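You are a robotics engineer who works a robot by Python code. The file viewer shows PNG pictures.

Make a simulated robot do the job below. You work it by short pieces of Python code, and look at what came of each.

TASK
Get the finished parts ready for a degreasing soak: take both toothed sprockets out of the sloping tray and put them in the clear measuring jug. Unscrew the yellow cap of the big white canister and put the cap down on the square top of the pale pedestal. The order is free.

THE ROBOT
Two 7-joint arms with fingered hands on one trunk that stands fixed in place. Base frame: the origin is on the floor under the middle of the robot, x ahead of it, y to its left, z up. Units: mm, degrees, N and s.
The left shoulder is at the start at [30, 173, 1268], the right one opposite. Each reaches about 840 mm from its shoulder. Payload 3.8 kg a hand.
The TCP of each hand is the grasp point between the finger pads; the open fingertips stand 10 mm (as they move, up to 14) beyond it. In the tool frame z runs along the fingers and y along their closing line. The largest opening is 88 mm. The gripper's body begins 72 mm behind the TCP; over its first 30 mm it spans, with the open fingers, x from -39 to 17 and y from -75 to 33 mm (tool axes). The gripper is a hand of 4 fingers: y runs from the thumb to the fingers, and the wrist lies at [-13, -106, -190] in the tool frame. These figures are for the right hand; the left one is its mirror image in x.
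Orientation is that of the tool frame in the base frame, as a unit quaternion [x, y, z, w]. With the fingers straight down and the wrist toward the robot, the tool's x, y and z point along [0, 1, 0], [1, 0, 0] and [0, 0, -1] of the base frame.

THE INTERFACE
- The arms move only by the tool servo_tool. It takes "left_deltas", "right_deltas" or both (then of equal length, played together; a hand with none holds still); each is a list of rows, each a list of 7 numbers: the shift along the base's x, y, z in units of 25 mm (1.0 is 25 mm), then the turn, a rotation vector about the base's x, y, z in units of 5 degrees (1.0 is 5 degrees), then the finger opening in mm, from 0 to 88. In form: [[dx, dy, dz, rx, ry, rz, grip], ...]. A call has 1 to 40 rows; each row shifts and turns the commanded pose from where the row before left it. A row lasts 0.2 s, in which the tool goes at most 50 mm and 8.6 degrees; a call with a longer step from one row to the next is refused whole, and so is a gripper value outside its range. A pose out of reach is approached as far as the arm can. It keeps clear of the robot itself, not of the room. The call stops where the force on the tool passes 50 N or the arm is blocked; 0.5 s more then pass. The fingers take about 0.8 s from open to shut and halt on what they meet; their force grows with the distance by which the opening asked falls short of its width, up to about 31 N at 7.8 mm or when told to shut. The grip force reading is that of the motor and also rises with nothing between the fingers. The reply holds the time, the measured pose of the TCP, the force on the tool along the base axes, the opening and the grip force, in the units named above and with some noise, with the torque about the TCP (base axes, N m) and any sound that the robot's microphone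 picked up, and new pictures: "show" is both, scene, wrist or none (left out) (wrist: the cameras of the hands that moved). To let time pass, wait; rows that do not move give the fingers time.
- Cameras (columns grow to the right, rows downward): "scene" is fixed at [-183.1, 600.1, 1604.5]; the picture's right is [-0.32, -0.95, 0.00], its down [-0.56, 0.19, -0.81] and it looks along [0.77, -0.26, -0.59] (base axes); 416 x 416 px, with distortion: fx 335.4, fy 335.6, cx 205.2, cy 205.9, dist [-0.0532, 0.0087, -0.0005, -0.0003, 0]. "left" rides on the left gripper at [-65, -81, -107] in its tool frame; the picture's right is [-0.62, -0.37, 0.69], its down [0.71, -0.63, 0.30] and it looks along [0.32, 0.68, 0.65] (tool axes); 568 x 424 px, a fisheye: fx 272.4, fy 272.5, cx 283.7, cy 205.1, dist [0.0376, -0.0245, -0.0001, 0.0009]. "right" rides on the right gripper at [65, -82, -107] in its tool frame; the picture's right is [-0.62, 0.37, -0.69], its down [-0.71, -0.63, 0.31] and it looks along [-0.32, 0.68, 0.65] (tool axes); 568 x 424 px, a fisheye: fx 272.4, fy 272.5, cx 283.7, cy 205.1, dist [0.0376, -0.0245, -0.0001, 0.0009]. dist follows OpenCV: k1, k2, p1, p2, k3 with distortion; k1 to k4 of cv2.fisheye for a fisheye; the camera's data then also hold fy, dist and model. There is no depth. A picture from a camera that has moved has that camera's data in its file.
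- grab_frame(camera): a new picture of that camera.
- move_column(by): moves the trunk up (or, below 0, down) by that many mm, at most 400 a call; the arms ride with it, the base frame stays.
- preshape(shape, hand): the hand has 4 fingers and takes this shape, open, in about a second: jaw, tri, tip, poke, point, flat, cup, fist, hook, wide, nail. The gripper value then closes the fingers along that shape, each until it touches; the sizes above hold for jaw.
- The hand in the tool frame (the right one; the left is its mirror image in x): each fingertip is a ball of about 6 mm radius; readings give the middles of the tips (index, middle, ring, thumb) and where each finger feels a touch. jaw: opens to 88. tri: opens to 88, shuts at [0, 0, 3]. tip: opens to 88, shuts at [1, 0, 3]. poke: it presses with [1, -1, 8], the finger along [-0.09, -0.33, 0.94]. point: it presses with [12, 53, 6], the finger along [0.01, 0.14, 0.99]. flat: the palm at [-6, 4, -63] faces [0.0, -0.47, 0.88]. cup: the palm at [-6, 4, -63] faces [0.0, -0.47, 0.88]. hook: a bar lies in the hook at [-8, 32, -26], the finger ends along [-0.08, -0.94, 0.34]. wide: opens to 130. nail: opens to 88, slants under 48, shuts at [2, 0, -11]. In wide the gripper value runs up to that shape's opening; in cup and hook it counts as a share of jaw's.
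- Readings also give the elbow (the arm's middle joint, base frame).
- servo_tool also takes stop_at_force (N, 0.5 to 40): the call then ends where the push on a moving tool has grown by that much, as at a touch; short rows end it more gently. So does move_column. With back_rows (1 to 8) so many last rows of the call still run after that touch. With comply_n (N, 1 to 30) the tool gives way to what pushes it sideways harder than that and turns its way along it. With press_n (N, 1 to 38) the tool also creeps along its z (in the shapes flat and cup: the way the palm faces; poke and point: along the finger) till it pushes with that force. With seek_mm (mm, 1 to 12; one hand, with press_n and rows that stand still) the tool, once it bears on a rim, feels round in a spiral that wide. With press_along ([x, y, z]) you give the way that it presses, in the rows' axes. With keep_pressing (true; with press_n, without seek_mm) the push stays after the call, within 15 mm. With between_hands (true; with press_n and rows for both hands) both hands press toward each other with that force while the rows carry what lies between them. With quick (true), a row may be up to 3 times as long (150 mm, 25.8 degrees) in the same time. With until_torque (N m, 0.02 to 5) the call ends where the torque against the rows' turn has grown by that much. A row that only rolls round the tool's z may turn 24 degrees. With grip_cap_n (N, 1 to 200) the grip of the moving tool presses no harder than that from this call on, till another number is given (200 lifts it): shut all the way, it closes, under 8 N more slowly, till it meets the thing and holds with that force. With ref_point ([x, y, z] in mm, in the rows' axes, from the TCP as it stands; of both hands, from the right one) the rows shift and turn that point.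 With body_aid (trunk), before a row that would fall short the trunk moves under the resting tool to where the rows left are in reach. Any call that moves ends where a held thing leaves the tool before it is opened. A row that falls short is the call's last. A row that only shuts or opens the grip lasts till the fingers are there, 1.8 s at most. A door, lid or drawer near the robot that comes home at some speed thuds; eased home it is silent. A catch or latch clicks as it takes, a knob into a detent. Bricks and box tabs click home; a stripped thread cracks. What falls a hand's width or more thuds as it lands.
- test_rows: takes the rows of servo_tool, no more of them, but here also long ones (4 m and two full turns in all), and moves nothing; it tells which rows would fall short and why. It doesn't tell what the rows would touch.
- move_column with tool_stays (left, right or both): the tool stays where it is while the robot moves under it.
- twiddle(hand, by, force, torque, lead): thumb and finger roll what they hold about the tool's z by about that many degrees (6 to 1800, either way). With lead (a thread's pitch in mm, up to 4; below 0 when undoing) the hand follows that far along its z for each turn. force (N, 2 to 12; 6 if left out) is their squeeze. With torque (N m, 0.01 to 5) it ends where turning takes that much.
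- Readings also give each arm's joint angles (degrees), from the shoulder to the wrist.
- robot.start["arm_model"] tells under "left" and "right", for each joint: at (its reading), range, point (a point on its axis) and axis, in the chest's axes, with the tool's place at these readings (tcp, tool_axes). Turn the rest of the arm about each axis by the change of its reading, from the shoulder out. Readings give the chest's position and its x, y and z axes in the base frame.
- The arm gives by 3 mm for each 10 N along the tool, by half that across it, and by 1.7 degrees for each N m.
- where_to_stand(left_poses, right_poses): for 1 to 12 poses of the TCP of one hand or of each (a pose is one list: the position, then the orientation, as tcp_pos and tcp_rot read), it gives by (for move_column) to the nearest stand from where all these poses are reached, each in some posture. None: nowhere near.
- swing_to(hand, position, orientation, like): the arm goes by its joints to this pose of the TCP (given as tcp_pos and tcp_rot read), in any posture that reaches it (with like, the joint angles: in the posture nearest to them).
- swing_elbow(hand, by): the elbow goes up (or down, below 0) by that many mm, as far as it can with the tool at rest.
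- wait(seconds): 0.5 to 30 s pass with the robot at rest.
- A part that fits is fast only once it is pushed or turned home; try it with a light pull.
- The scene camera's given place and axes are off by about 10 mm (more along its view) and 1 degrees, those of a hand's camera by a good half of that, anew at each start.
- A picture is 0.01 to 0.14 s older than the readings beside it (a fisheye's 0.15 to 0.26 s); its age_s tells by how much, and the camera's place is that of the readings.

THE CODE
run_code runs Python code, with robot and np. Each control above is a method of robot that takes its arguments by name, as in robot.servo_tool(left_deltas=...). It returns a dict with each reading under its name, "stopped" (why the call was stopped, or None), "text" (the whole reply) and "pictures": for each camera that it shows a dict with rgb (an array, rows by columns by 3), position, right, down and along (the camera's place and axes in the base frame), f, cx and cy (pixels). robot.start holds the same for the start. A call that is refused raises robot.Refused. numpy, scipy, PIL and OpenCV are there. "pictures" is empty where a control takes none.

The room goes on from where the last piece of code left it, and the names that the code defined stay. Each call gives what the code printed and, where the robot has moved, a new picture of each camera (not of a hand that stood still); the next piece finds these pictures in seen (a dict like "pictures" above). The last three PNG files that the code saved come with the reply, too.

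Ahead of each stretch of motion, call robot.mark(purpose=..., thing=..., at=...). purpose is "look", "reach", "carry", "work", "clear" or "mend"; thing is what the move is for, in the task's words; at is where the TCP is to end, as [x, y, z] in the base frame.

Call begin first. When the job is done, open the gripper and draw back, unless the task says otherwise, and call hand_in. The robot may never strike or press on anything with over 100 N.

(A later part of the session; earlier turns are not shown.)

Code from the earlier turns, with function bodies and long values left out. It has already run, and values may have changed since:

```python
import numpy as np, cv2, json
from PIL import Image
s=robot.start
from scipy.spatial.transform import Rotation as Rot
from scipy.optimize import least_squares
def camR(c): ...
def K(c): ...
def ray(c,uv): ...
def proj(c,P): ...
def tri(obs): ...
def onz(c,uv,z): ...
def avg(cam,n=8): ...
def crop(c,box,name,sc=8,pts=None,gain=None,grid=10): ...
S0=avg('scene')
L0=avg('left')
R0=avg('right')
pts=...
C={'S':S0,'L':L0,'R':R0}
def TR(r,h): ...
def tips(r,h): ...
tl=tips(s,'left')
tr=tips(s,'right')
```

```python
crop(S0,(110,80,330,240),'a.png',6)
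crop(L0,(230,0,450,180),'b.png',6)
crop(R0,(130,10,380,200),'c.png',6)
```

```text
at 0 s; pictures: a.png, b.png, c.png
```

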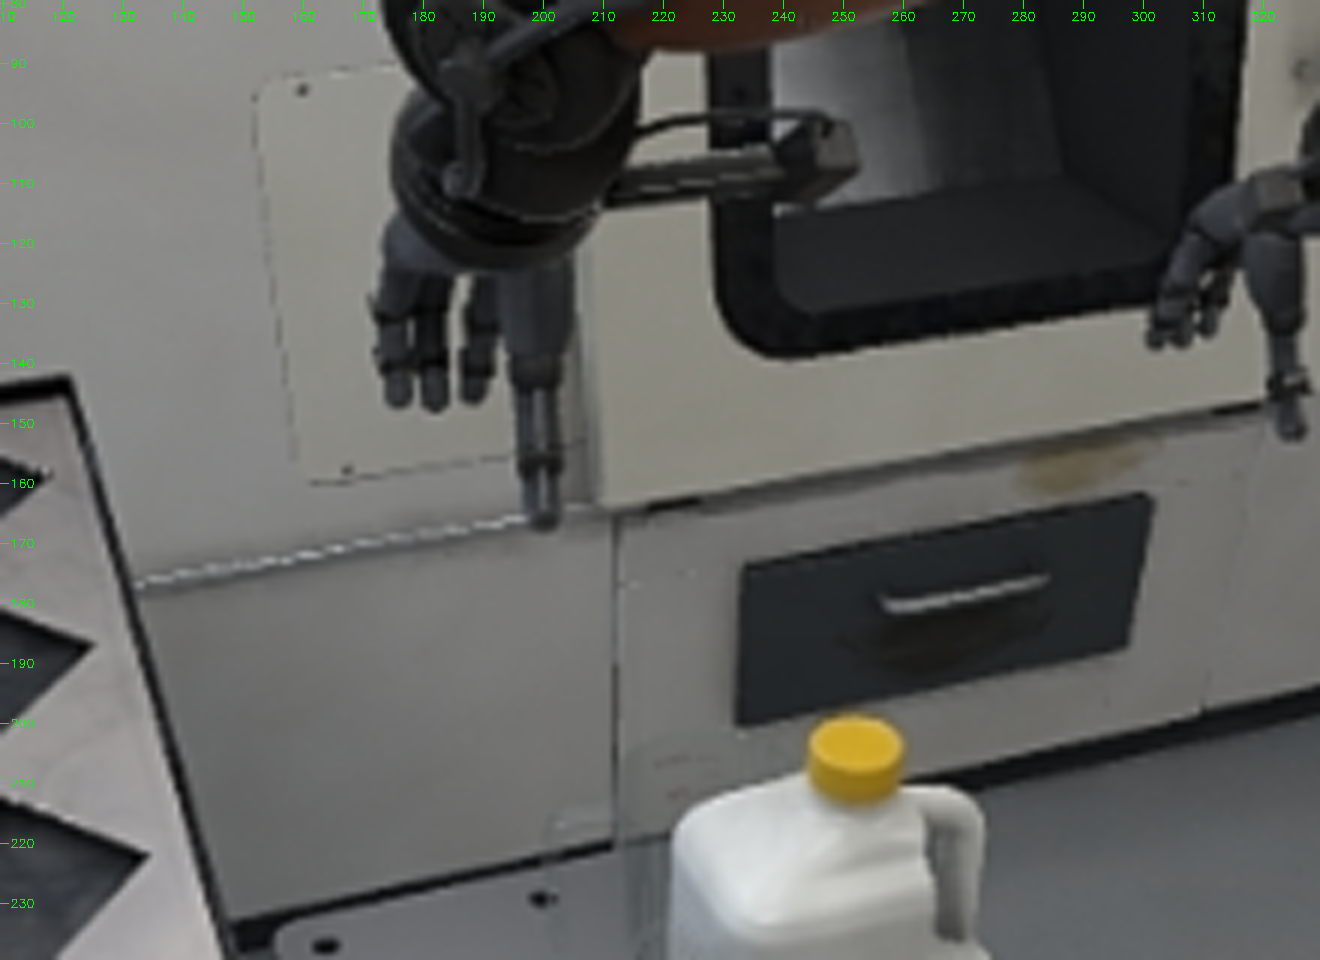

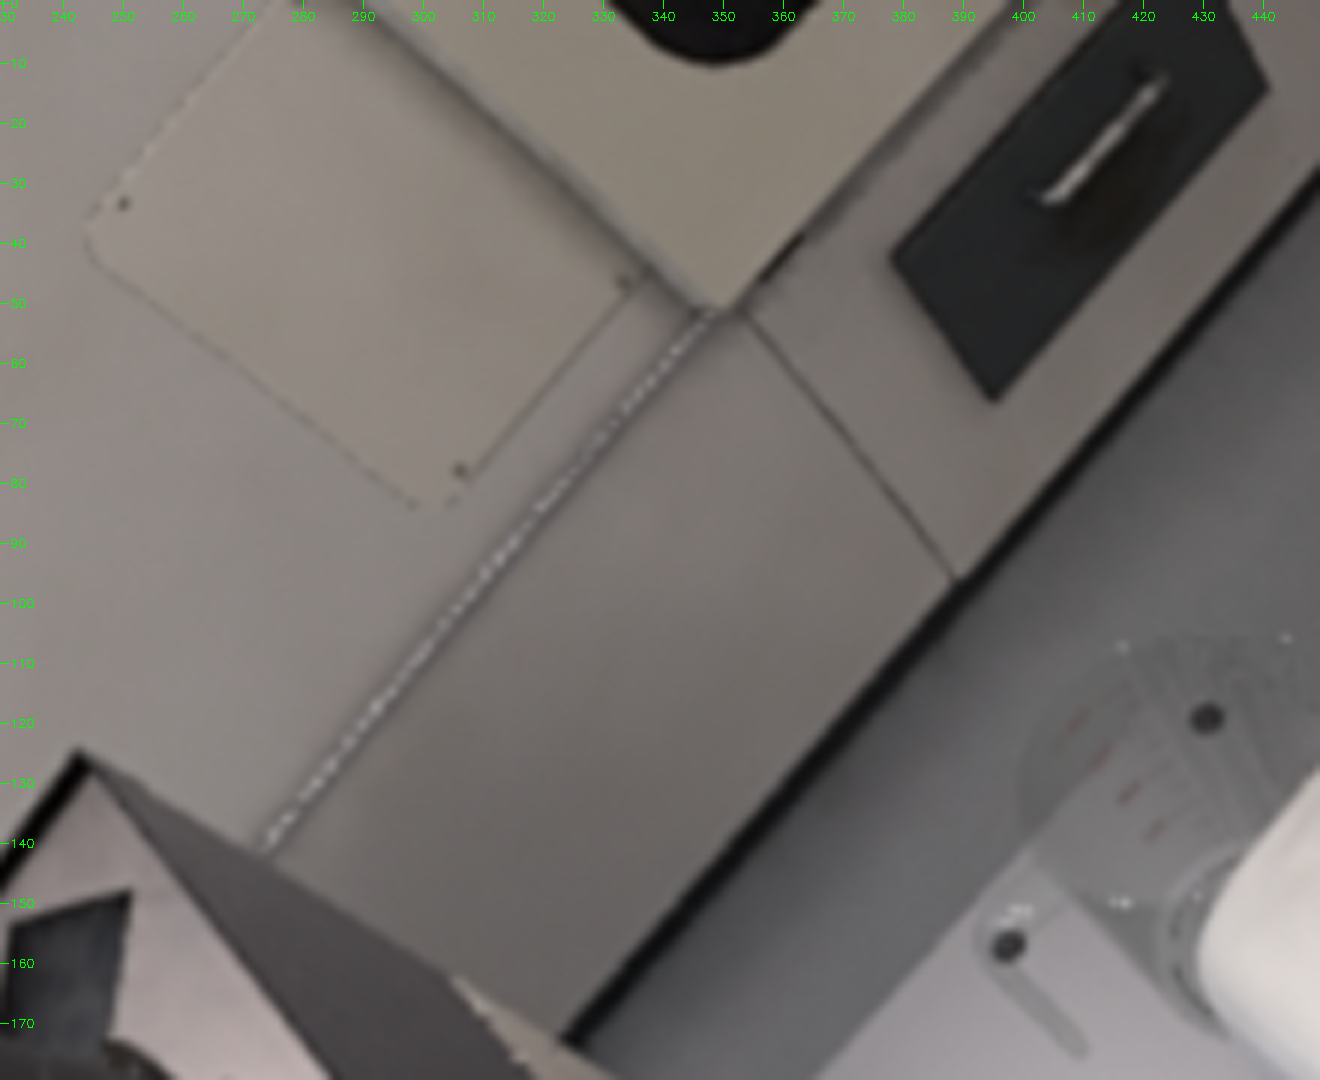

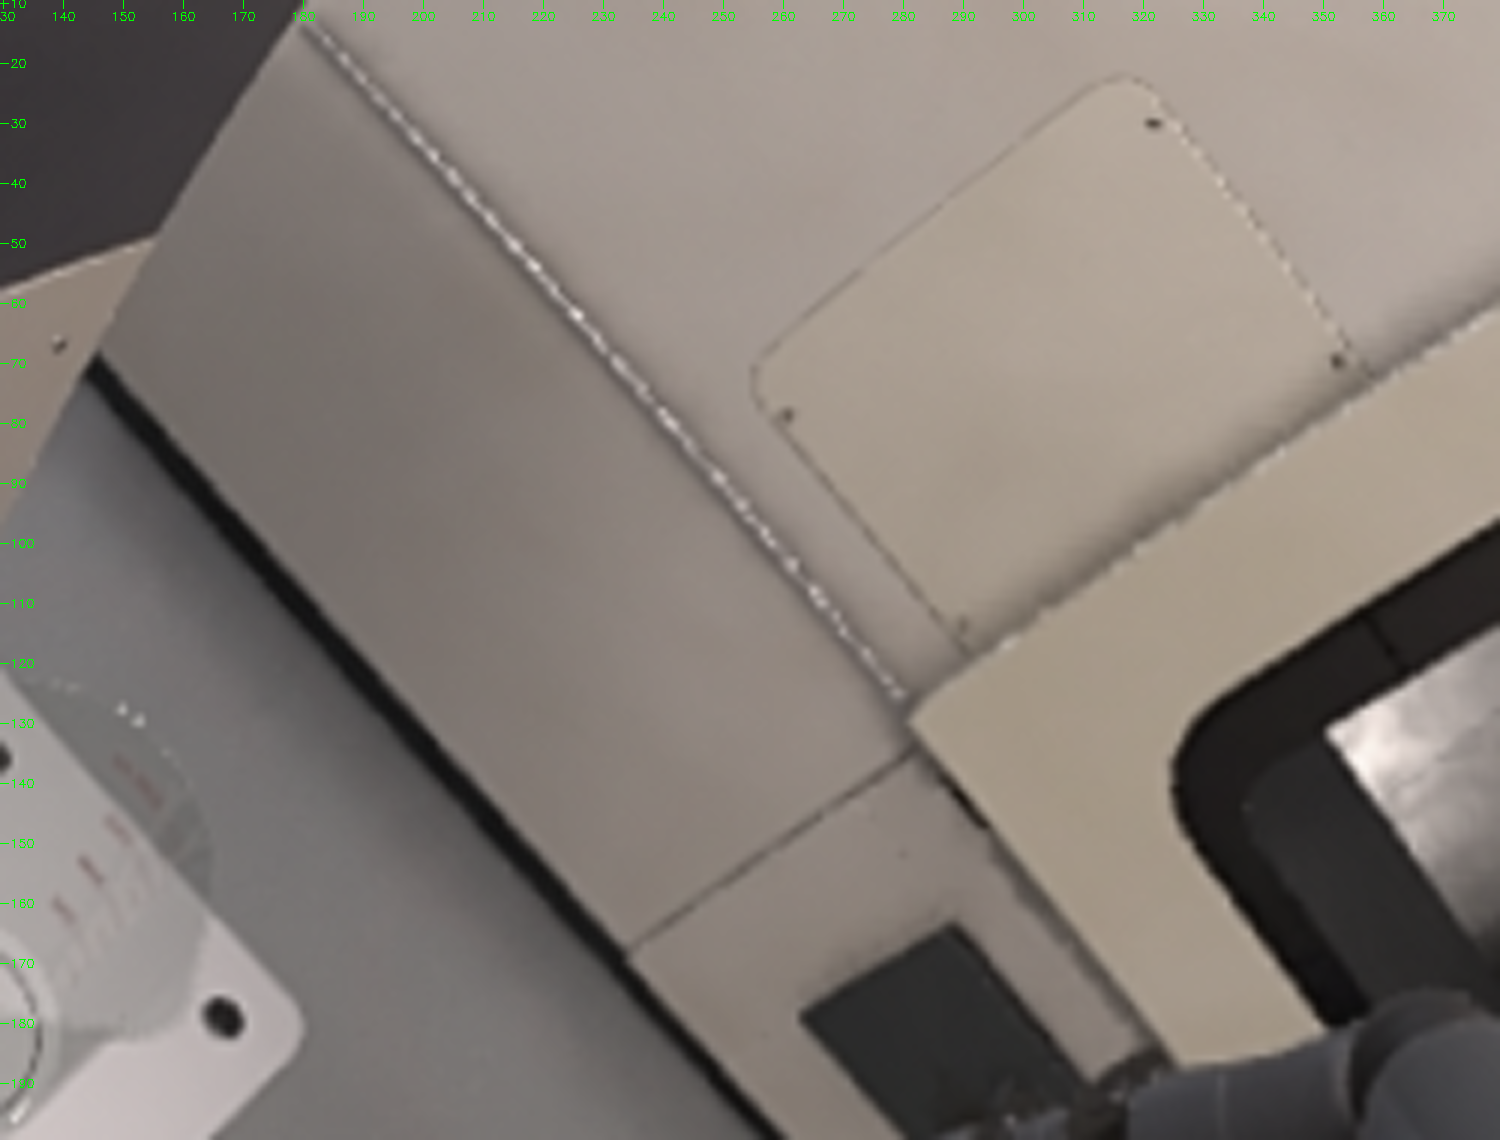

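```python
pts['p1']={'S':(159.8,94.5),'L':(250.1,33.4),'R':(321.8,30)}
pts['p2']={'S':(167.4,157.8),'L':(306.2,77.9),'R':(260.7,78.7)}
pts['p3']={'L':(333.5,46.7),'R':(289.9,113.5)}
pts['d1']={'S':(232.8,173.3),'L':(377.5,42.3),'R':(288.5,163)}
pts['d2']={'S':(232,200.6),'L':(395,66.8),'R':(262.5,178.8)}
pts['d3']={'S':(297.5,187.3),'L':(441.2,14.2)}
pts['seam']={'S':(211.9,219.8),'L':(389,96),'R':(233.8,168.5)}
pts['Tc']={'S':(120.6,141.7),'L':(242.5,124)}
pts.update({'Ar':{'S':(146.3,266.7),'L':(366.2,306.0)},'Al':{'S':(94.7,278.7),'L':(315.7,344.8)},
'Bl':{'S':(59,260.6),'L':(270.7,330)},
'Ct':{'S':(87.3,287.2),'L':(313.8,357.5)},'Cr':{'S':(118.3,302.7),'L':(356.8,370)},'Cl':{'S':(60.3,317.3),'L':(307.8,398)},
'Dt':{'S':(51,268.3),'L':(269.3,341.3)},'Dr':{'S':(78.7,282.5),'L':(303,353.7)},
'Et':{'S':(127.5,307.3),'L':(370.3,373.7)},'Er':{'S':(161.3,324.5),'L':(421.7,385.0)},
'Fr':{'S':(134,222),'L':(316.8,236.7)},'Fb':{'S':(115.2,243.3),'L':(311.5,283.5)},'Gr':{'S':(116.8,158.8),'L':(251.5,147.7)},
'sA':{'S':(121.4,278.2),'L':(343.5,348.2)},'sB':{'S':(82.8,259.6),'L':(289.2,332.4)}})
mount={'S':'S','L':'L','R':'R'}
# camera correction: in camera frame (dpos, drot)
def corr(c,x):
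    R=camR(c); c2=dict(c); c2['position']=np.array(c['position'])+R@x[:3]
    R2=R@Rot.from_rotvec(np.radians(x[3:6])).as_matrix()
    c2['right'],c2['down'],c2['along']=R2.T
    return c2
known=[('S',tl,[(188.3,144.2),(182,145.6),(175.8,145.2),(200,165)],1.0),('S',tr,[(302,136),(306.3,135.3),(310.8,134),(324.8,150.8)],1.0),
('L',tl,[(277.5,195.2),(266,210),(251,221.3),(342.5,326.5)],4.0),('R',tr,[(290.7,206.3),(302.3,220.5),(317,231),(228.5,338.5)],4.0)]
def BA(usek=True):
    names=list(pts)
    P0=np.array([tri([(C[a],b) for a,b in pts[n].items()])[0] for n in names])
    def f(x):
        X={'S':x[:6],'L':x[6:12],'R':x[12:18]}
        P=dict(zip(names,x[18:].reshape(-1,3)))
        cc={k:corr(C[k],X[mount[k]]) for k in C}
        r=[X['S']/[7,7,12,.7,.7,.7],X['L']/[4,4,6,.45,.45,.45],X['R']/[4,4,6,.45,.45,.45]]
        for n in names:
            for a,b in pts[n].items(): r.append((proj(cc[a],P[n])-b)/0.4)
        if usek:
            for a,Q,uv,sg in known: r.append(((proj(cc[a],Q)-uv)/sg).ravel())
        z=np.array([P['H%d'%i][2] for i in range(1,7)]); r.append((z-z.mean())/.5)
        return np.concatenate(r)
    o=least_squares(f,np.r_[np.zeros(18),P0.ravel()],loss='soft_l1',f_scale=2)
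    x=o.x;X={'S':x[:6],'L':x[6:12],'R':x[12:18]};P=dict(zip(names,x[18:].reshape(-1,3)))
    return X,P,o
for uk in (False,True):
    X,P,o=BA(uk)
    print({k:v.round(2) for k,v in X.items()},o.cost)
    cc={k:corr(C[k],X[mount[k]]) for k in C}
    for n in P: print(n,P[n].round(1),[(proj(cc[a],P[n])-b).round(1).tolist() for a,b in pts[n].items()])
    for a,Q,uv,sg in known: print(a,(proj(cc[a],Q)-uv).round(1).tolist())
```

```text
{'S': array([ 1.51, 10.29, -2.07, -0.09,  0.06,  0.27]), 'L': array([ 1.42, -2.11, -2.31,  0.05,  0.4 ,  0.14]), 'R': array([ 0.27, -3.83, -1.73,  0.3 , -0.02,  0.16])} 8.695927934151644
H1 [776.5 440.8 746.4] [[-0.0, 0.0], [0.2, -0.1], [-0.0, -0.2]]
H2 [630.8 441.  746.4] [[-0.1, 0.0], [0.1, 0.0], [0.1, -0.0]]
H3 [484.5 441.1 746.4] [[-0.0, 0.1], [-0.0, -0.0]]
H4 [776.6 295.3 746.4] [[0.2, -0.1], [0.1, 0.1], [-0.0, -0.2]]
H5 [484.4 295.2 746.5] [[-0.1, 0.1], [0.1, 0.0], [0.1, -0.0]]
H6 [776.5 149.8 746.4] [[-0.0, 0.0], [0.0, 0.0]]
cap [ 533.4  207.1 1013.8] [[-0.0, -0.1], [-0.1, -0.0], [-0.1, 0.1]]
B1 [480.1 145.7  31.1] [[-0.1, -0.1], [-0.3, 0.1], [0.0, 0.3]]
B2 [482.1 441.4  30.2] [[0.1, 0.1], [0.1, -0.0], [-0.0, -0.2]]
p1 [1651.3  238.1 1009.6] [[0.1, -0.1], [-0.1, 0.0], [-0.1, 0.1]]
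p2 [1584.6  237.1  648.3] [[-0.1, -0.1], [0.2, 0.0], [0.0, -0.0]]
p3 [1584.4   16.1  648.9] [[-0.3, -0.3], [-0.3, 0.2]]
d1 [1572.7 -195.   461.6] [[0.3, 0.1], [-0.1, 0.1], [0.1, -0.1]]
d2 [1574.1 -198.6  238.8] [[0.1, 0.1], [0.1, 0.1], [0.1, -0.2]]
d3 [1579.9 -731.8  233.3] [[-0.1, 0.1], [0.1, -0.1]]
seam [1587.6  -52.5   97.8] [[-0.2, -0.3], [0.1, 0.2], [0.1, 0.2]]
Tc [1102.6  523.  1011.2] [[0.0, 0.1], [-0.1, -0.1]]
Ar [472.5 547.8 922.3] [[-0.1, -0.1], [0.1, 0.0]]
Al [471.3 686.  924.3] [[-0.0, -0.0], [0.0, 0.0]]
Bl [560.  774.5 935. ] [[0.0, 0.0], [-0.0, -0.0]]
Ct [451.6 707.3 920.4] [[-0.1, -0.1], [0.1, 0.0]]
Cr [383.  637.2 912. ] [[-0.1, -0.1], [0.1, 0.0]]
Cl [382.6 776.2 912.4] [[0.1, 0.1], [-0.1, -0.0]]
Dt [541.2 796.5 930.5] [[0.0, 0.0], [-0.0, -0.0]]
Dr [471.8 727.  923. ] [[0.1, 0.1], [-0.1, -0.0]]
Et [363.  617.3 910.2] [[-0.1, -0.0], [0.0, 0.0]]
Er [293.5 547.8 901.7] [[0.2, 0.1], [-0.2, -0.0]]
Fr [652.  548.8 942.7] [[0.2, 0.2], [-0.2, -0.0]]
Fb [580.  617.5 937.1] [[-0.2, -0.2], [0.2, 0.0]]
Gr [1017.6  552.9  981.6] [[0.0, 0.0], [-0.0, -0.0]]
sA [426.5 617.7 949.3] [[-0.1, -0.0], [0.0, 0.0]]
sB [515.6 706.9 959.8] [[-0.0, -0.0], [0.0, 0.0]]
S [[-2.7, -2.6], [-2.7, -2.6], [-2.7, -2.7], [-2.4, -2.8]]
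S [[0.2, -2.6], [0.1, -2.9], [0.2, -2.4], [0.4, -3.1]]
L [[-14.6, 4.6], [-14.2, 5.1], [-13.7, 5.4], [-16.1, 13.7]]
R [[7.5, -3.7], [9.3, -4.2], [7.3, -0.1], [7.3, 5.5]]
{'S': array([ -2.23,   8.49, -18.61,   0.  ,   0.02,   0.22]), 'L': array([-6.83,  0.75, -9.5 ,  0.09,  0.34,  0.05]), 'R': array([ 4.8 , -6.06, -9.61,  0.4 ,  0.03,  0.16])} 15.233139883166555
H1 [779.6 446.7 748.3] [[-0.1, 0.0], [0.2, -0.1], [-0.0, -0.2]]
H2 [631.9 446.7 748.3] [[-0.1, 0.0], [0.1, 0.0], [0.0, -0.0]]
H3 [483.7 446.6 748.3] [[0.0, 0.1], [-0.0, -0.0]]
H4 [779.9 299.3 748.2] [[0.3, -0.1], [0.1, 0.0], [-0.0, -0.2]]
H5 [483.7 298.8 748.3] [[-0.0, 0.1], [0.1, -0.0], [0.1, -0.1]]
H6 [780.  151.9 748.3] [[0.0, 0.0], [0.0, -0.0]]
cap [ 533.2  209.8 1018.7] [[0.0, 0.0], [-0.1, -0.0], [-0.0, 0.0]]
B1 [480.5 147.3  24.9] [[-0.1, -0.1], [-0.3, 0.1], [0.0, 0.4]]
B2 [482.3 446.5  23.6] [[0.0, 0.0], [0.1, -0.0], [0.0, -0.1]]
p1 [1667.1  242.2 1016. ] [[0.1, -0.1], [-0.1, 0.0], [-0.1, 0.1]]
p2 [1599.  241.  650.] [[-0.1, -0.1], [0.2, 0.0], [0.0, -0.0]]
p3 [1598.9   17.1  650.9] [[-0.3, -0.3], [-0.3, 0.2]]
d1 [1586.7 -196.5  461.8] [[0.3, 0.1], [-0.1, 0.1], [0.1, -0.1]]
d2 [1587.6 -200.   236.9] [[0.1, 0.1], [0.1, 0.1], [0.1, -0.2]]
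d3 [1592.6 -738.2  233.1] [[-0.1, 0.1], [0.1, -0.1]]
seam [1601.4  -52.1   94.3] [[-0.2, -0.3], [0.1, 0.2], [0.1, 0.2]]
Tc [1109.7  530.5 1016.8] [[0.0, 0.1], [-0.1, -0.1]]
Ar [471.2 554.8 926.2] [[-0.1, -0.1], [0.1, 0.0]]
Al [469.8 694.7 928.1] [[-0.0, -0.0], [0.0, 0.0]]
Bl [559.6 784.4 938.9] [[0.0, 0.0], [-0.0, -0.0]]
Ct [449.9 716.2 924.1] [[-0.1, -0.1], [0.1, 0.0]]
Cr [380.5 645.2 915.6] [[-0.1, -0.1], [0.1, 0.0]]
Cl [380.  785.9 915.9] [[0.1, 0.1], [-0.1, -0.0]]
Dt [540.5 806.7 934.4] [[0.0, 0.0], [-0.0, -0.0]]
Dr [470.3 736.3 926.7] [[0.1, 0.1], [-0.1, -0.0]]
Et [360.3 625.  913.7] [[-0.1, -0.0], [0.0, 0.0]]
Er [290.  554.5 905.1] [[0.2, 0.1], [-0.2, -0.0]]
Fr [652.9 556.  947. ] [[0.2, 0.2], [-0.2, -0.0]]
Fb [579.9 625.5 941.2] [[-0.2, -0.2], [0.2, 0.0]]
Gr [1023.4  560.7  986.8] [[0.0, 0.0], [-0.0, -0.0]]
sA [424.5 625.5 953.4] [[-0.0, -0.0], [0.0, 0.0]]
sB [514.6 716.  964. ] [[-0.0, -0.0], [0.0, 0.0]]
S [[-0.3, 0.2], [-0.1, 0.1], [-0.0, 0.1], [-0.1, -0.3]]
S [[0.1, -0.1], [-0.0, -0.3], [0.0, 0.1], [-0.2, -0.7]]
L [[-1.8, 0.8], [-1.4, 0.9], [-0.8, 0.9], [-1.3, 1.1]]
R [[0.2, 0.1], [1.6, -1.0], [-0.7, 2.5], [0.9, 2.0]]
at 0 s; pictures: none, as the robot has not moved
```

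```python
XM={k:v.copy() for k,v in X.items()}
Sc,Lc,Rc=cc['S'],cc['L'],cc['R']
def ortho(c,x0,x1,y0,y1,z,sc=3,gain=None,slope=None,grid=20):
    # image: up = +x, left = +y
    xs=np.arange(x1,x0,-1/sc); ys=np.arange(y1,y0,-1/sc)
    XX,YY=np.meshgrid(xs,ys,indexing='ij')
    ZZ=np.full_like(XX,z) if slope is None else z+slope[0]*(XX-slope[1])
    uv=proj(c,np.stack([XX,YY,ZZ],-1).reshape(-1,3)).reshape(XX.shape+(2,)).astype(np.float32)
    a=cv2.remap(c['rgb'],uv[...,0],uv[...,1],cv2.INTER_CUBIC).astype(float)
    if gain: a=(a-gain[0])/(gain[1]-gain[0])*255
    a=np.ascontiguousarray(a.clip(0,255).astype(np.uint8))
    for x in range(int(np.ceil(x0/grid)*grid),int(x1),grid):
        Y=int((x1-x)*sc); cv2.line(a,(0,Y),(8,Y),(0,255,0),1); cv2.putText(a,str(x),(10,Y+4),0,.4,(0,255,0),1)
        for y in range(int(np.ceil(y0/grid)*grid),int(y1),grid): cv2.circle(a,(int((y1-y)*sc),Y),1,(0,255,0),-1)
    for y in range(int(np.ceil(y0/grid)*grid),int(y1),grid):
        Xp=int((y1-y)*sc); cv2.line(a,(Xp,0),(Xp,8),(0,255,0),1); cv2.putText(a,str(y),(Xp-12,20),0,.4,(0,255,0),1)
    return a
def save(name,*ims): Image.fromarray(np.concatenate(ims,1)).save(name)
save('a.png',ortho(Sc,370,570,570,770,953.4,4,slope=(.118,424.5)),ortho(Lc,370,570,570,770,953.4,4,slope=(.118,424.5)))
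save('b.png',ortho(Lc,430,830,100,500,748,2),ortho(Rc,430,830,100,500,748,2))
save('c.png',ortho(Lc,480,590,160,260,1018.7,6,grid=10),ortho(Rc,480,590,160,260,1018.7,6,grid=10))
```

```text
at 0 s; pictures: a.png, b.png, c.png
```

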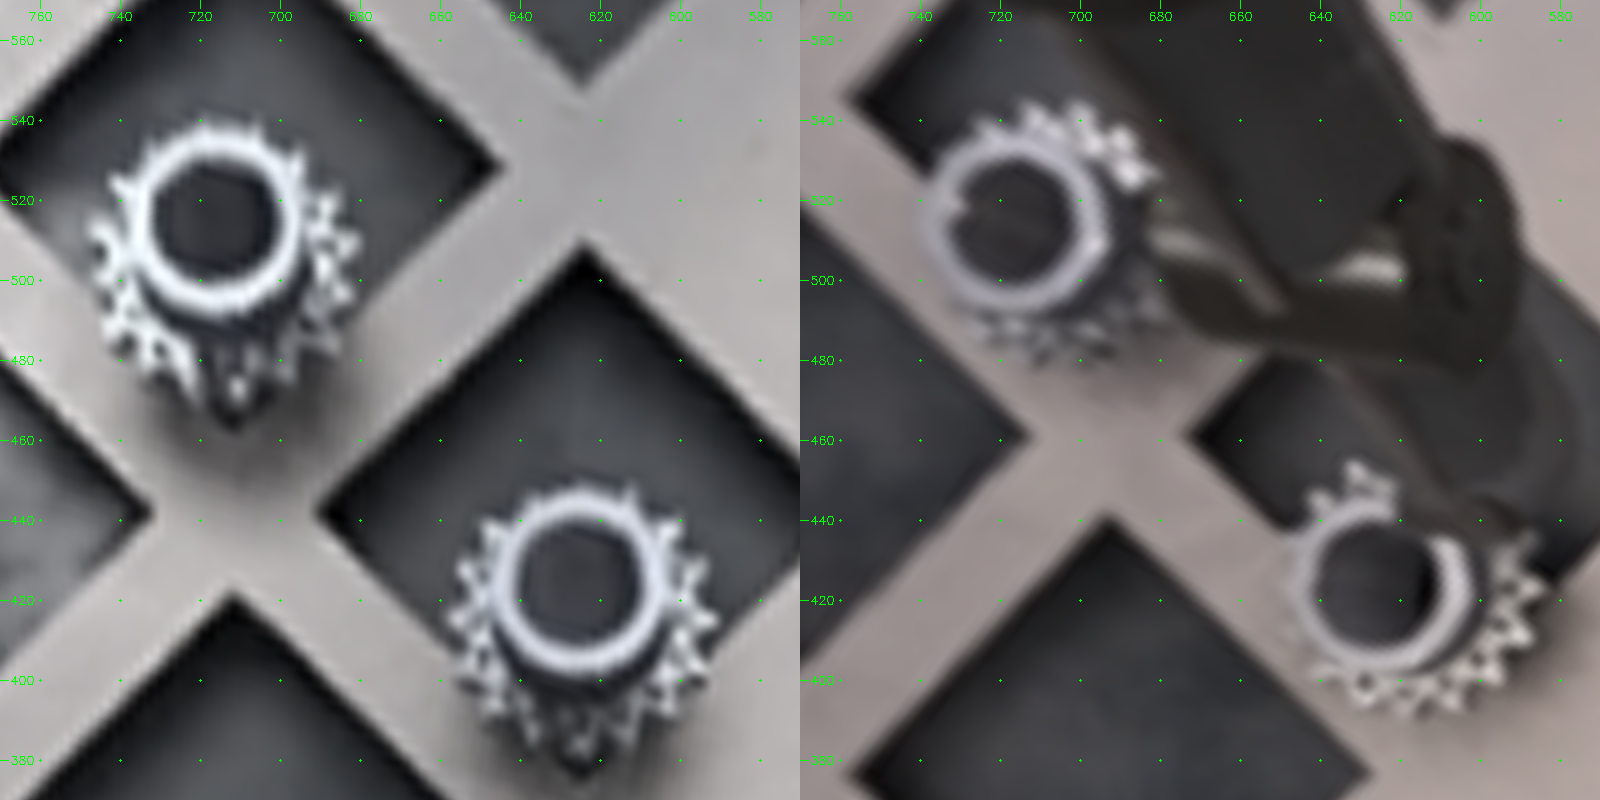

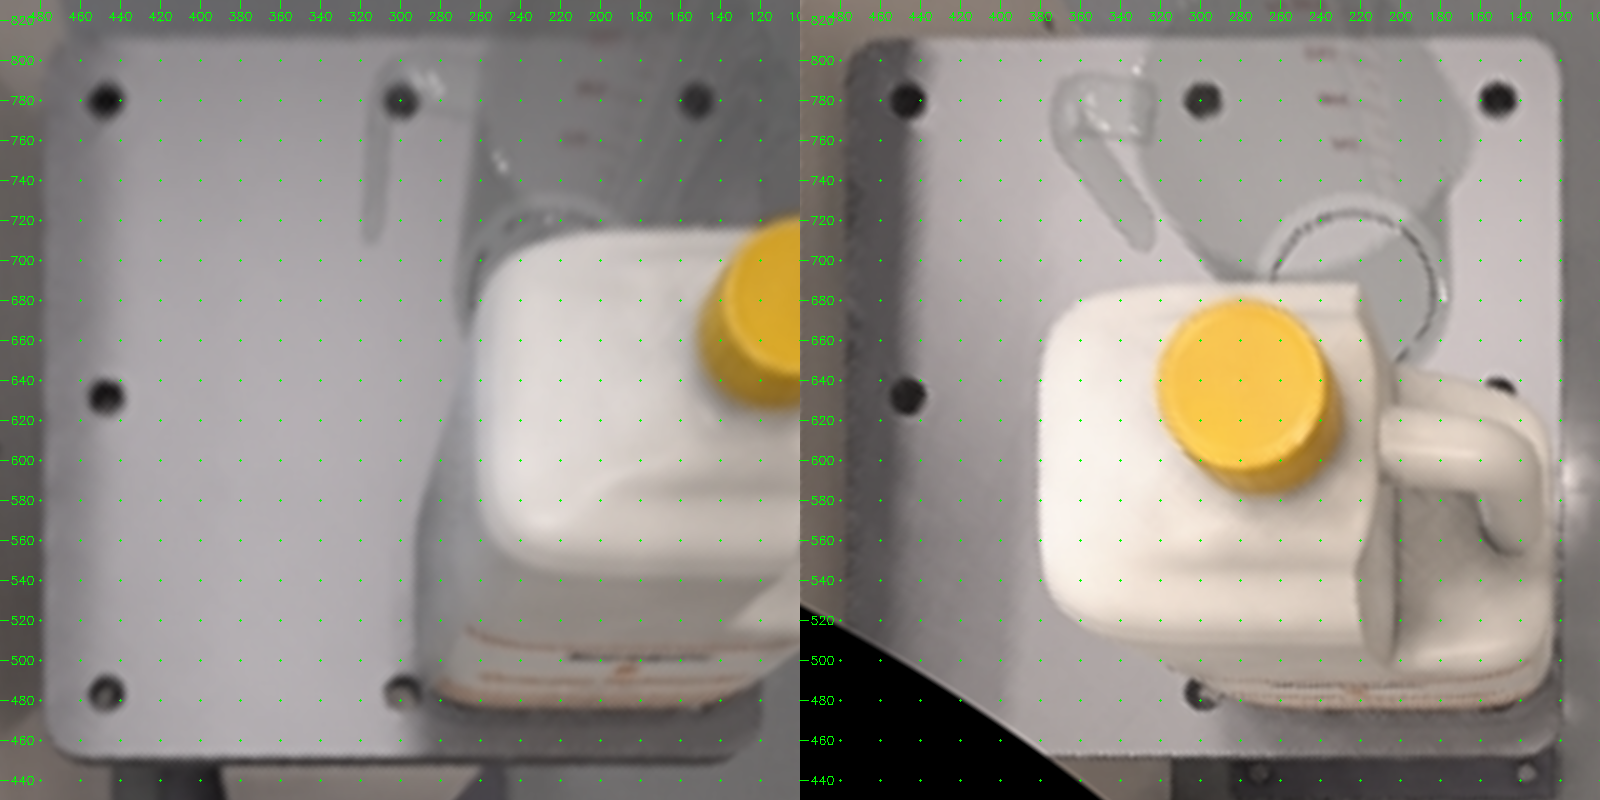

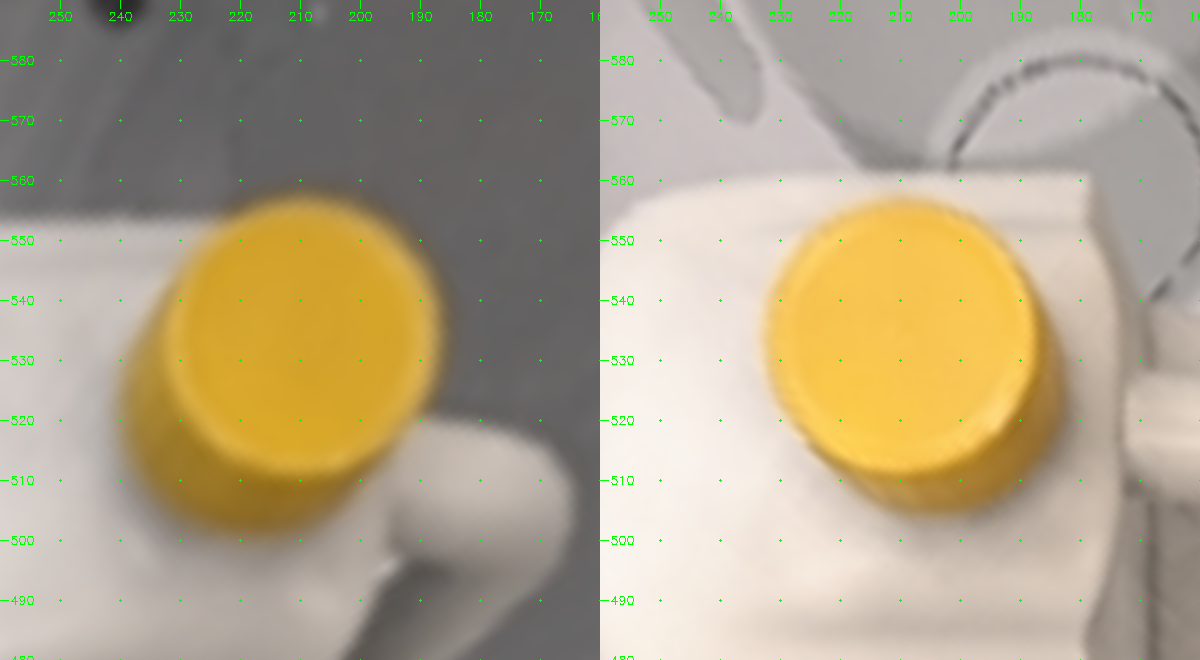

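```python
def circ(cx,cy,z,r,n=60):
    a=np.linspace(0,2*np.pi,n,endpoint=False); return np.c_[cx+r*np.cos(a),cy+r*np.sin(a),np.full(n,z)]
obs=[(Rc,[(124,123),(138,123.3),(150,127.3),(153,129.5),(162,143),(165,155),(137,181),(120,174.5),(105,155),(108,136)]),(Lc,[(416.5,107),(430,105),(444,105.7),(399.3,132),(416,150),(405,115.5)]),(Sc,[(214,207),(222,202.7),(233,202)])]
def f(x):
    r=[]
    for c,uv in obs:
        for p in uv:
            Q=onz(c,p,x[2]); r.append(np.hypot(Q[0]-x[0],Q[1]-x[1])-x[3])
    return r
o=least_squares(f,[683,223,900,55]);print(o.x,np.round(o.fun,1))
jx=o.x
crop(Rc,(80,100,190,215),'a.png',9,pts=proj(Rc,circ(*jx)),gain=(70,230))
crop(Lc,(380,90,470,185),'b.png',10,pts=proj(Lc,circ(*jx)),gain=(70,180))
crop(Sc,(190,185,290,290),'c.png',10,pts=proj(Sc,np.r_[circ(*jx),circ(533.5,209.8,1018,23,30),circ(533.5,209.8,996,23,30)]),gain=(50,170))
```

```text
[681.35610368 222.4749847  890.9319385   60.12064457] [ 3.3  2.4  4.1  3.8 -1.  -1.8 -2.1 -3.   0.4  0.6  0.3 -1.2  9.1 -0.3
 -1.3  0.9 -4.8 -6.7 -2.6]
at 0 s; pictures: a.png, b.png, c.png
```

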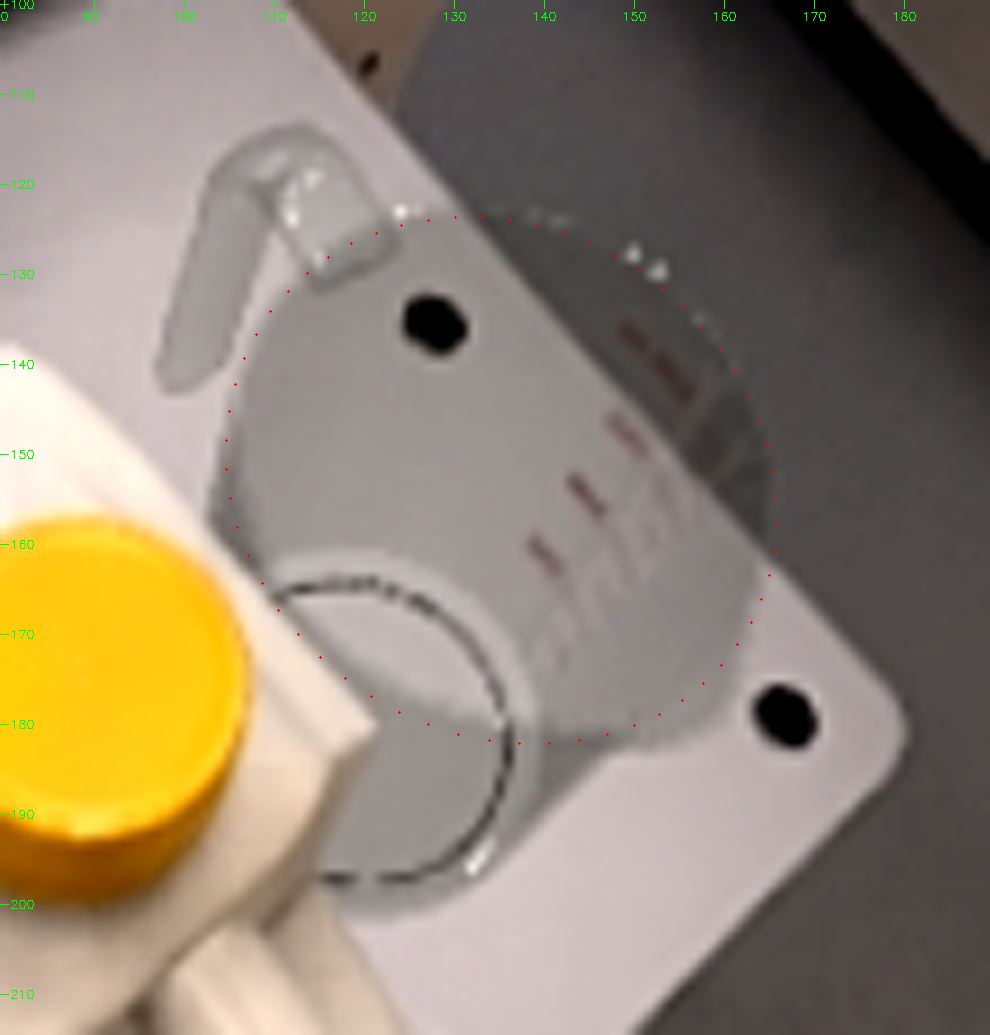

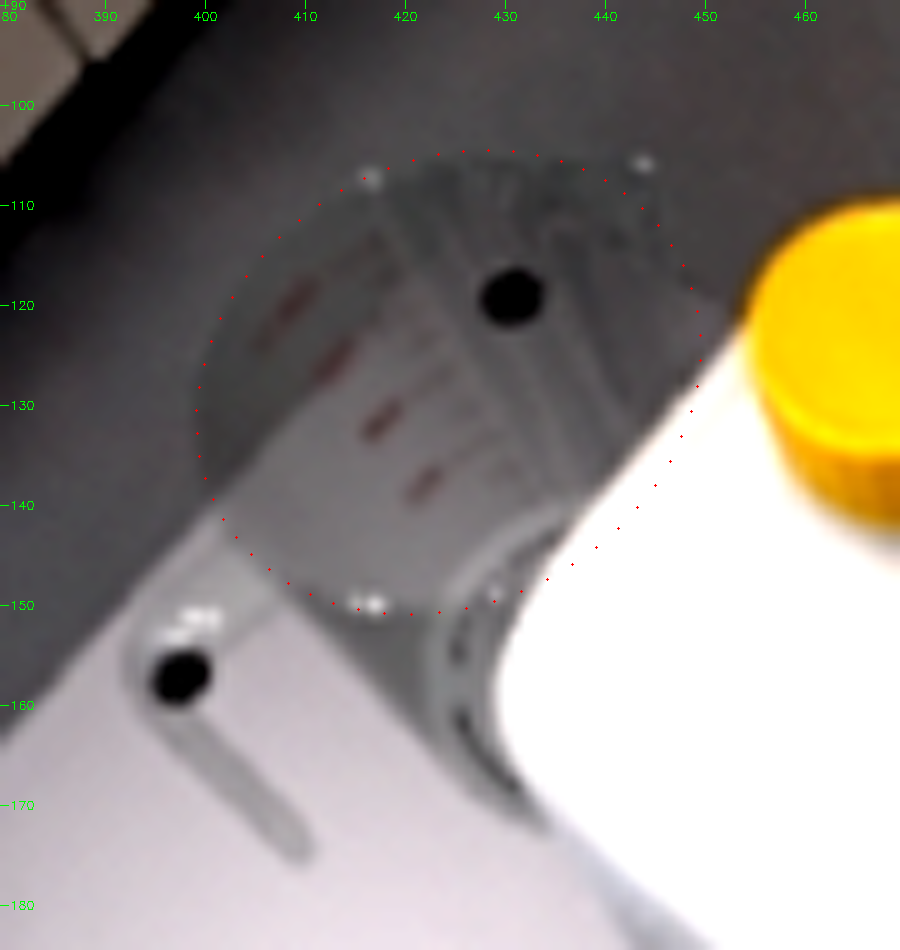

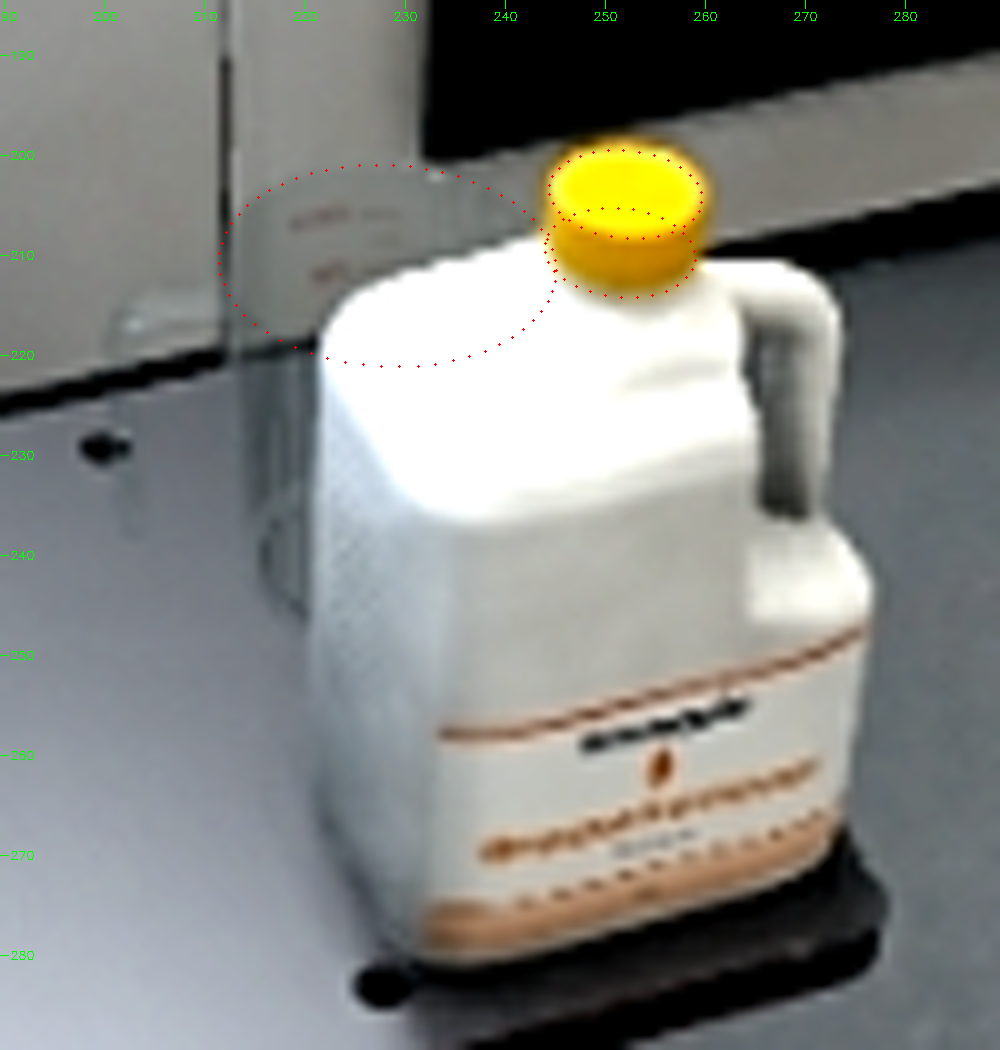

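```python
AM=s['arm_model']
def FK(h,q,chest=np.array([0,0,1267.1])):
    m=AM[h]; R=np.eye(3); t=np.zeros(3); P=[];A=[]
    for i in range(7):
        p=np.array(m['point'][i]);a=np.array(m['axis'][i]);a=a/np.linalg.norm(a)
        P.append(R@p+t);A.append(R@a)
        Ri=Rot.from_rotvec(a*np.radians(q[i]-m['at'][i])).as_matrix()
        t=R@(p-Ri@p)+t; R=R@Ri
    T=np.array(m['tool_axes']).T
    return R@np.array(m['tcp'])+t+chest,R@T,np.array(P)+chest,np.array(A)
for h in ('left','right'):
    p,R,Pj,A=FK(h,s[h+'_joint angles']); print(p,Pj.round(0)); print(((Pj-p)@R).round(0),(A@R).round(2))
pl,Rl,Pl,_=FK('left',s['left_joint angles']);pr,Rr,Pr,_=FK('right',s['right_joint angles'])
crop(Sc,(160,0,300,175),'a.png',7,pts=proj(Sc,np.r_[Pl[3:],[pl],[Lc['position']]]),gain=(0,170))
crop(Sc,(290,40,400,165),'b.png',9,pts=proj(Sc,np.r_[Pr[3:],[pr],[Rc['position']]]),gain=(0,170))
print(np.linalg.norm(Pl-Sc['position'],axis=1),(Pl-Sc['position'])@Sc['along'],(Pr-Sc['position'])@Sc['along'],proj(Sc,Pl[3:]),proj(Sc,Pr[3:]),proj(Sc,Lc['position']),proj(Sc,Rc['position']))
```

```text
[ 410.41819367  429.06003412 1283.25572237] [[  30.  119. 1119.]
 [  30.  173. 1267.]
 [  29.  206. 1358.]
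 [  56.  301. 1564.]
 [ 141.  357. 1556.]
 [ 305.  442. 1473.]
 [ 347.  442. 1417.]]
[[-310. -381.  164.]
 [-256. -381.   16.]
 [-223. -382.  -75.]
 [-128. -354. -281.]
 [ -72. -270. -273.]
 [  13. -106. -190.]
 [  13.  -64. -134.]] [[ 0.34 -0.   -0.94]
 [ 0.84 -0.44  0.31]
 [-0.34  0.01  0.94]
 [ 0.78 -0.55  0.29]
 [-0.42 -0.81 -0.41]
 [ 0.69 -0.58  0.44]
 [ 0.   -0.6  -0.8 ]]
[ 494.78393259   57.70087091 1214.58114931] [[  30. -119. 1119.]
 [  30. -174. 1267.]
 [  79. -179. 1350.]
 [ 218. -165. 1532.]
 [ 288.  -95. 1509.]
 [ 389.   45. 1404.]
 [ 431.   45. 1349.]]
[[-178. -465.   96.]
 [-232. -465.  -53.]
 [-237. -415. -136.]
 [-223. -277. -317.]
 [-153. -207. -295.]
 [ -13. -106. -190.]
 [ -13.  -64. -134.]] [[ 0.34 -0.    0.94]
 [ 0.85 -0.43 -0.31]
 [-0.05  0.51 -0.86]
 [ 0.71 -0.58 -0.39]
 [ 0.7   0.5   0.52]
 [ 0.12 -0.79  0.6 ]
 [-0.    0.6   0.8 ]]
[730.00449407 599.42067724 526.91821827 403.80461792 427.83686771
 549.76165791 604.04297404] [591.8862447  490.56929738 427.93012407 303.43742431 358.43871548
 510.85221484 575.94197768] [653.86167699 580.77173346 571.48866131 567.6302117  616.45852859
 718.8373063  783.91949479] [[426.9780511   28.42418715]
 [322.3163462   26.58760541]
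 [201.91115161  73.49895045]
 [194.50030977 100.83628242]] [[537.52448408  28.22001185]
 [469.87456578  35.8442549 ]
 [362.35193417  81.96746164]
 [344.26054602 100.9819734 ]] [239.87642036 109.64889186] [317.66772241 113.62406578]
at 0 s; pictures: a.png, b.png
```

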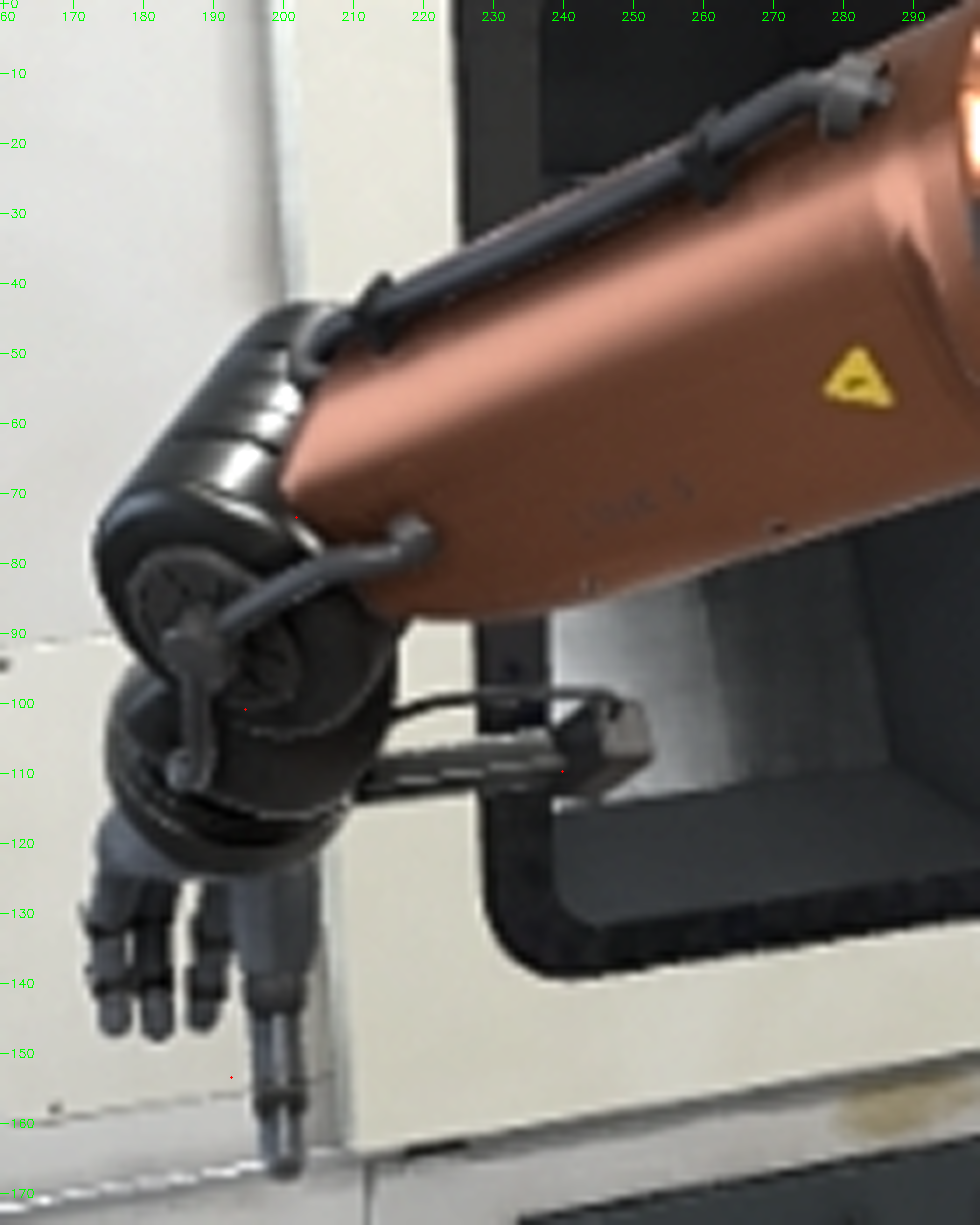

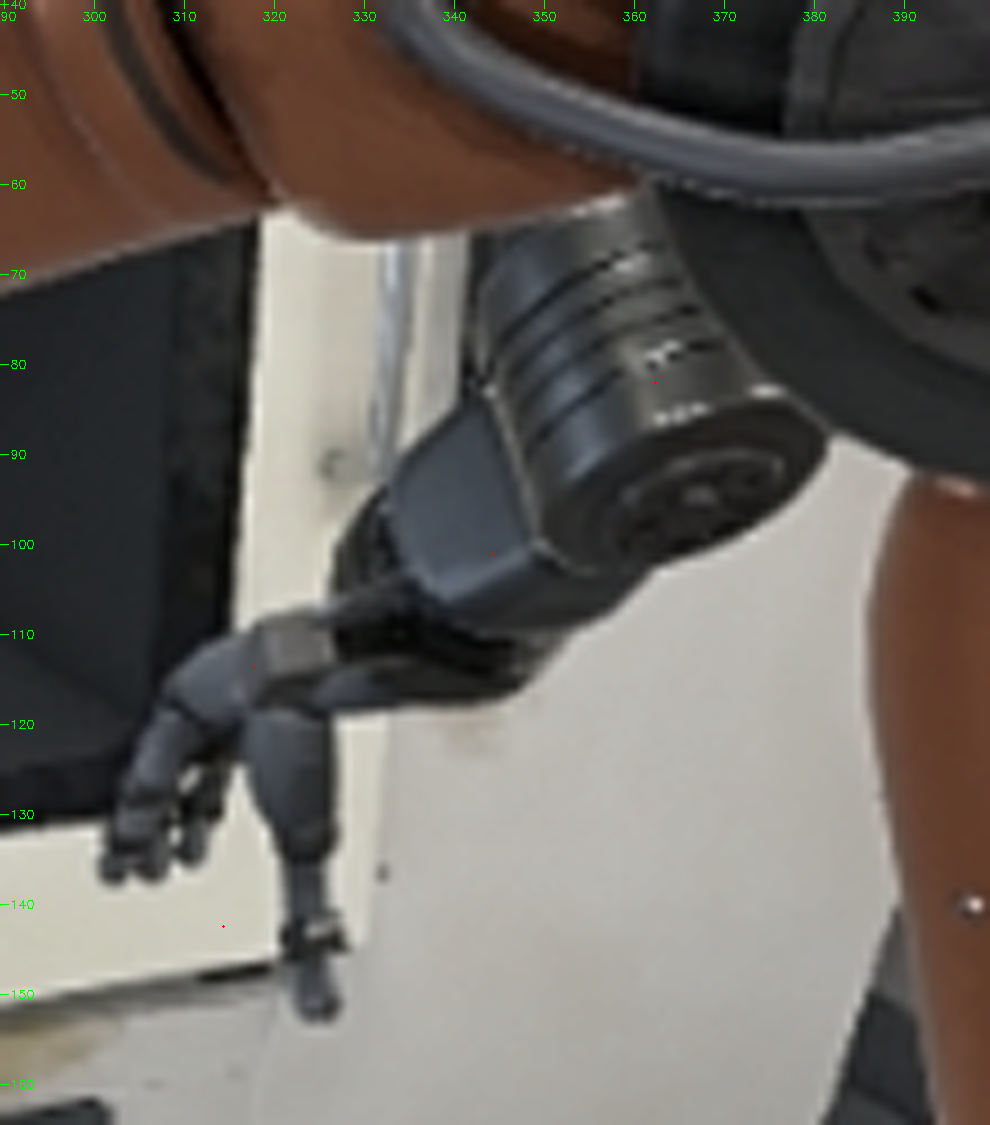

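```python
def onx(c,uv,x):
    d=ray(c,uv); return c['position']+d*(x-c['position'][0])/d[0]
def orthoX(c,y0,y1,z0,z1,x,sc=3,gain=None,grid=20):
    zs=np.arange(z1,z0,-1/sc); ys=np.arange(y1,y0,-1/sc)
    ZZ,YY=np.meshgrid(zs,ys,indexing='ij')
    uv=proj(c,np.stack([np.full_like(YY,x),YY,ZZ],-1).reshape(-1,3)).reshape(YY.shape+(2,)).astype(np.float32)
    a=cv2.remap(c['rgb'],uv[...,0],uv[...,1],cv2.INTER_CUBIC).astype(float)
    if gain: a=(a-gain[0])/(gain[1]-gain[0])*255
    a=np.ascontiguousarray(a.clip(0,255).astype(np.uint8))
    for z in range(int(np.ceil(z0/grid)*grid),int(z1),grid):
        Y=int((z1-z)*sc); cv2.putText(a,str(z),(2,Y+4),0,.4,(0,255,0),1)
        for y in range(int(np.ceil(y0/grid)*grid),int(y1),grid): cv2.circle(a,(int((y1-y)*sc),Y),1,(0,255,0),-1)
    for y in range(int(np.ceil(y0/grid)*grid),int(y1),grid):
        cv2.putText(a,str(y),(int((y1-y)*sc)-12,12),0,.4,(0,255,0),1)
    return a
save('a.png',orthoX(Sc,100,310,740,1060,533.5),orthoX(Lc,100,310,740,1060,533.5),orthoX(Rc,100,310,740,1060,533.5))
save('b.png',orthoX(Sc,100,310,740,1060,477),orthoX(Lc,100,310,740,1060,477),orthoX(Rc,100,310,740,1060,477))
```

```text
at 0 s; pictures: a.png, b.png
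```

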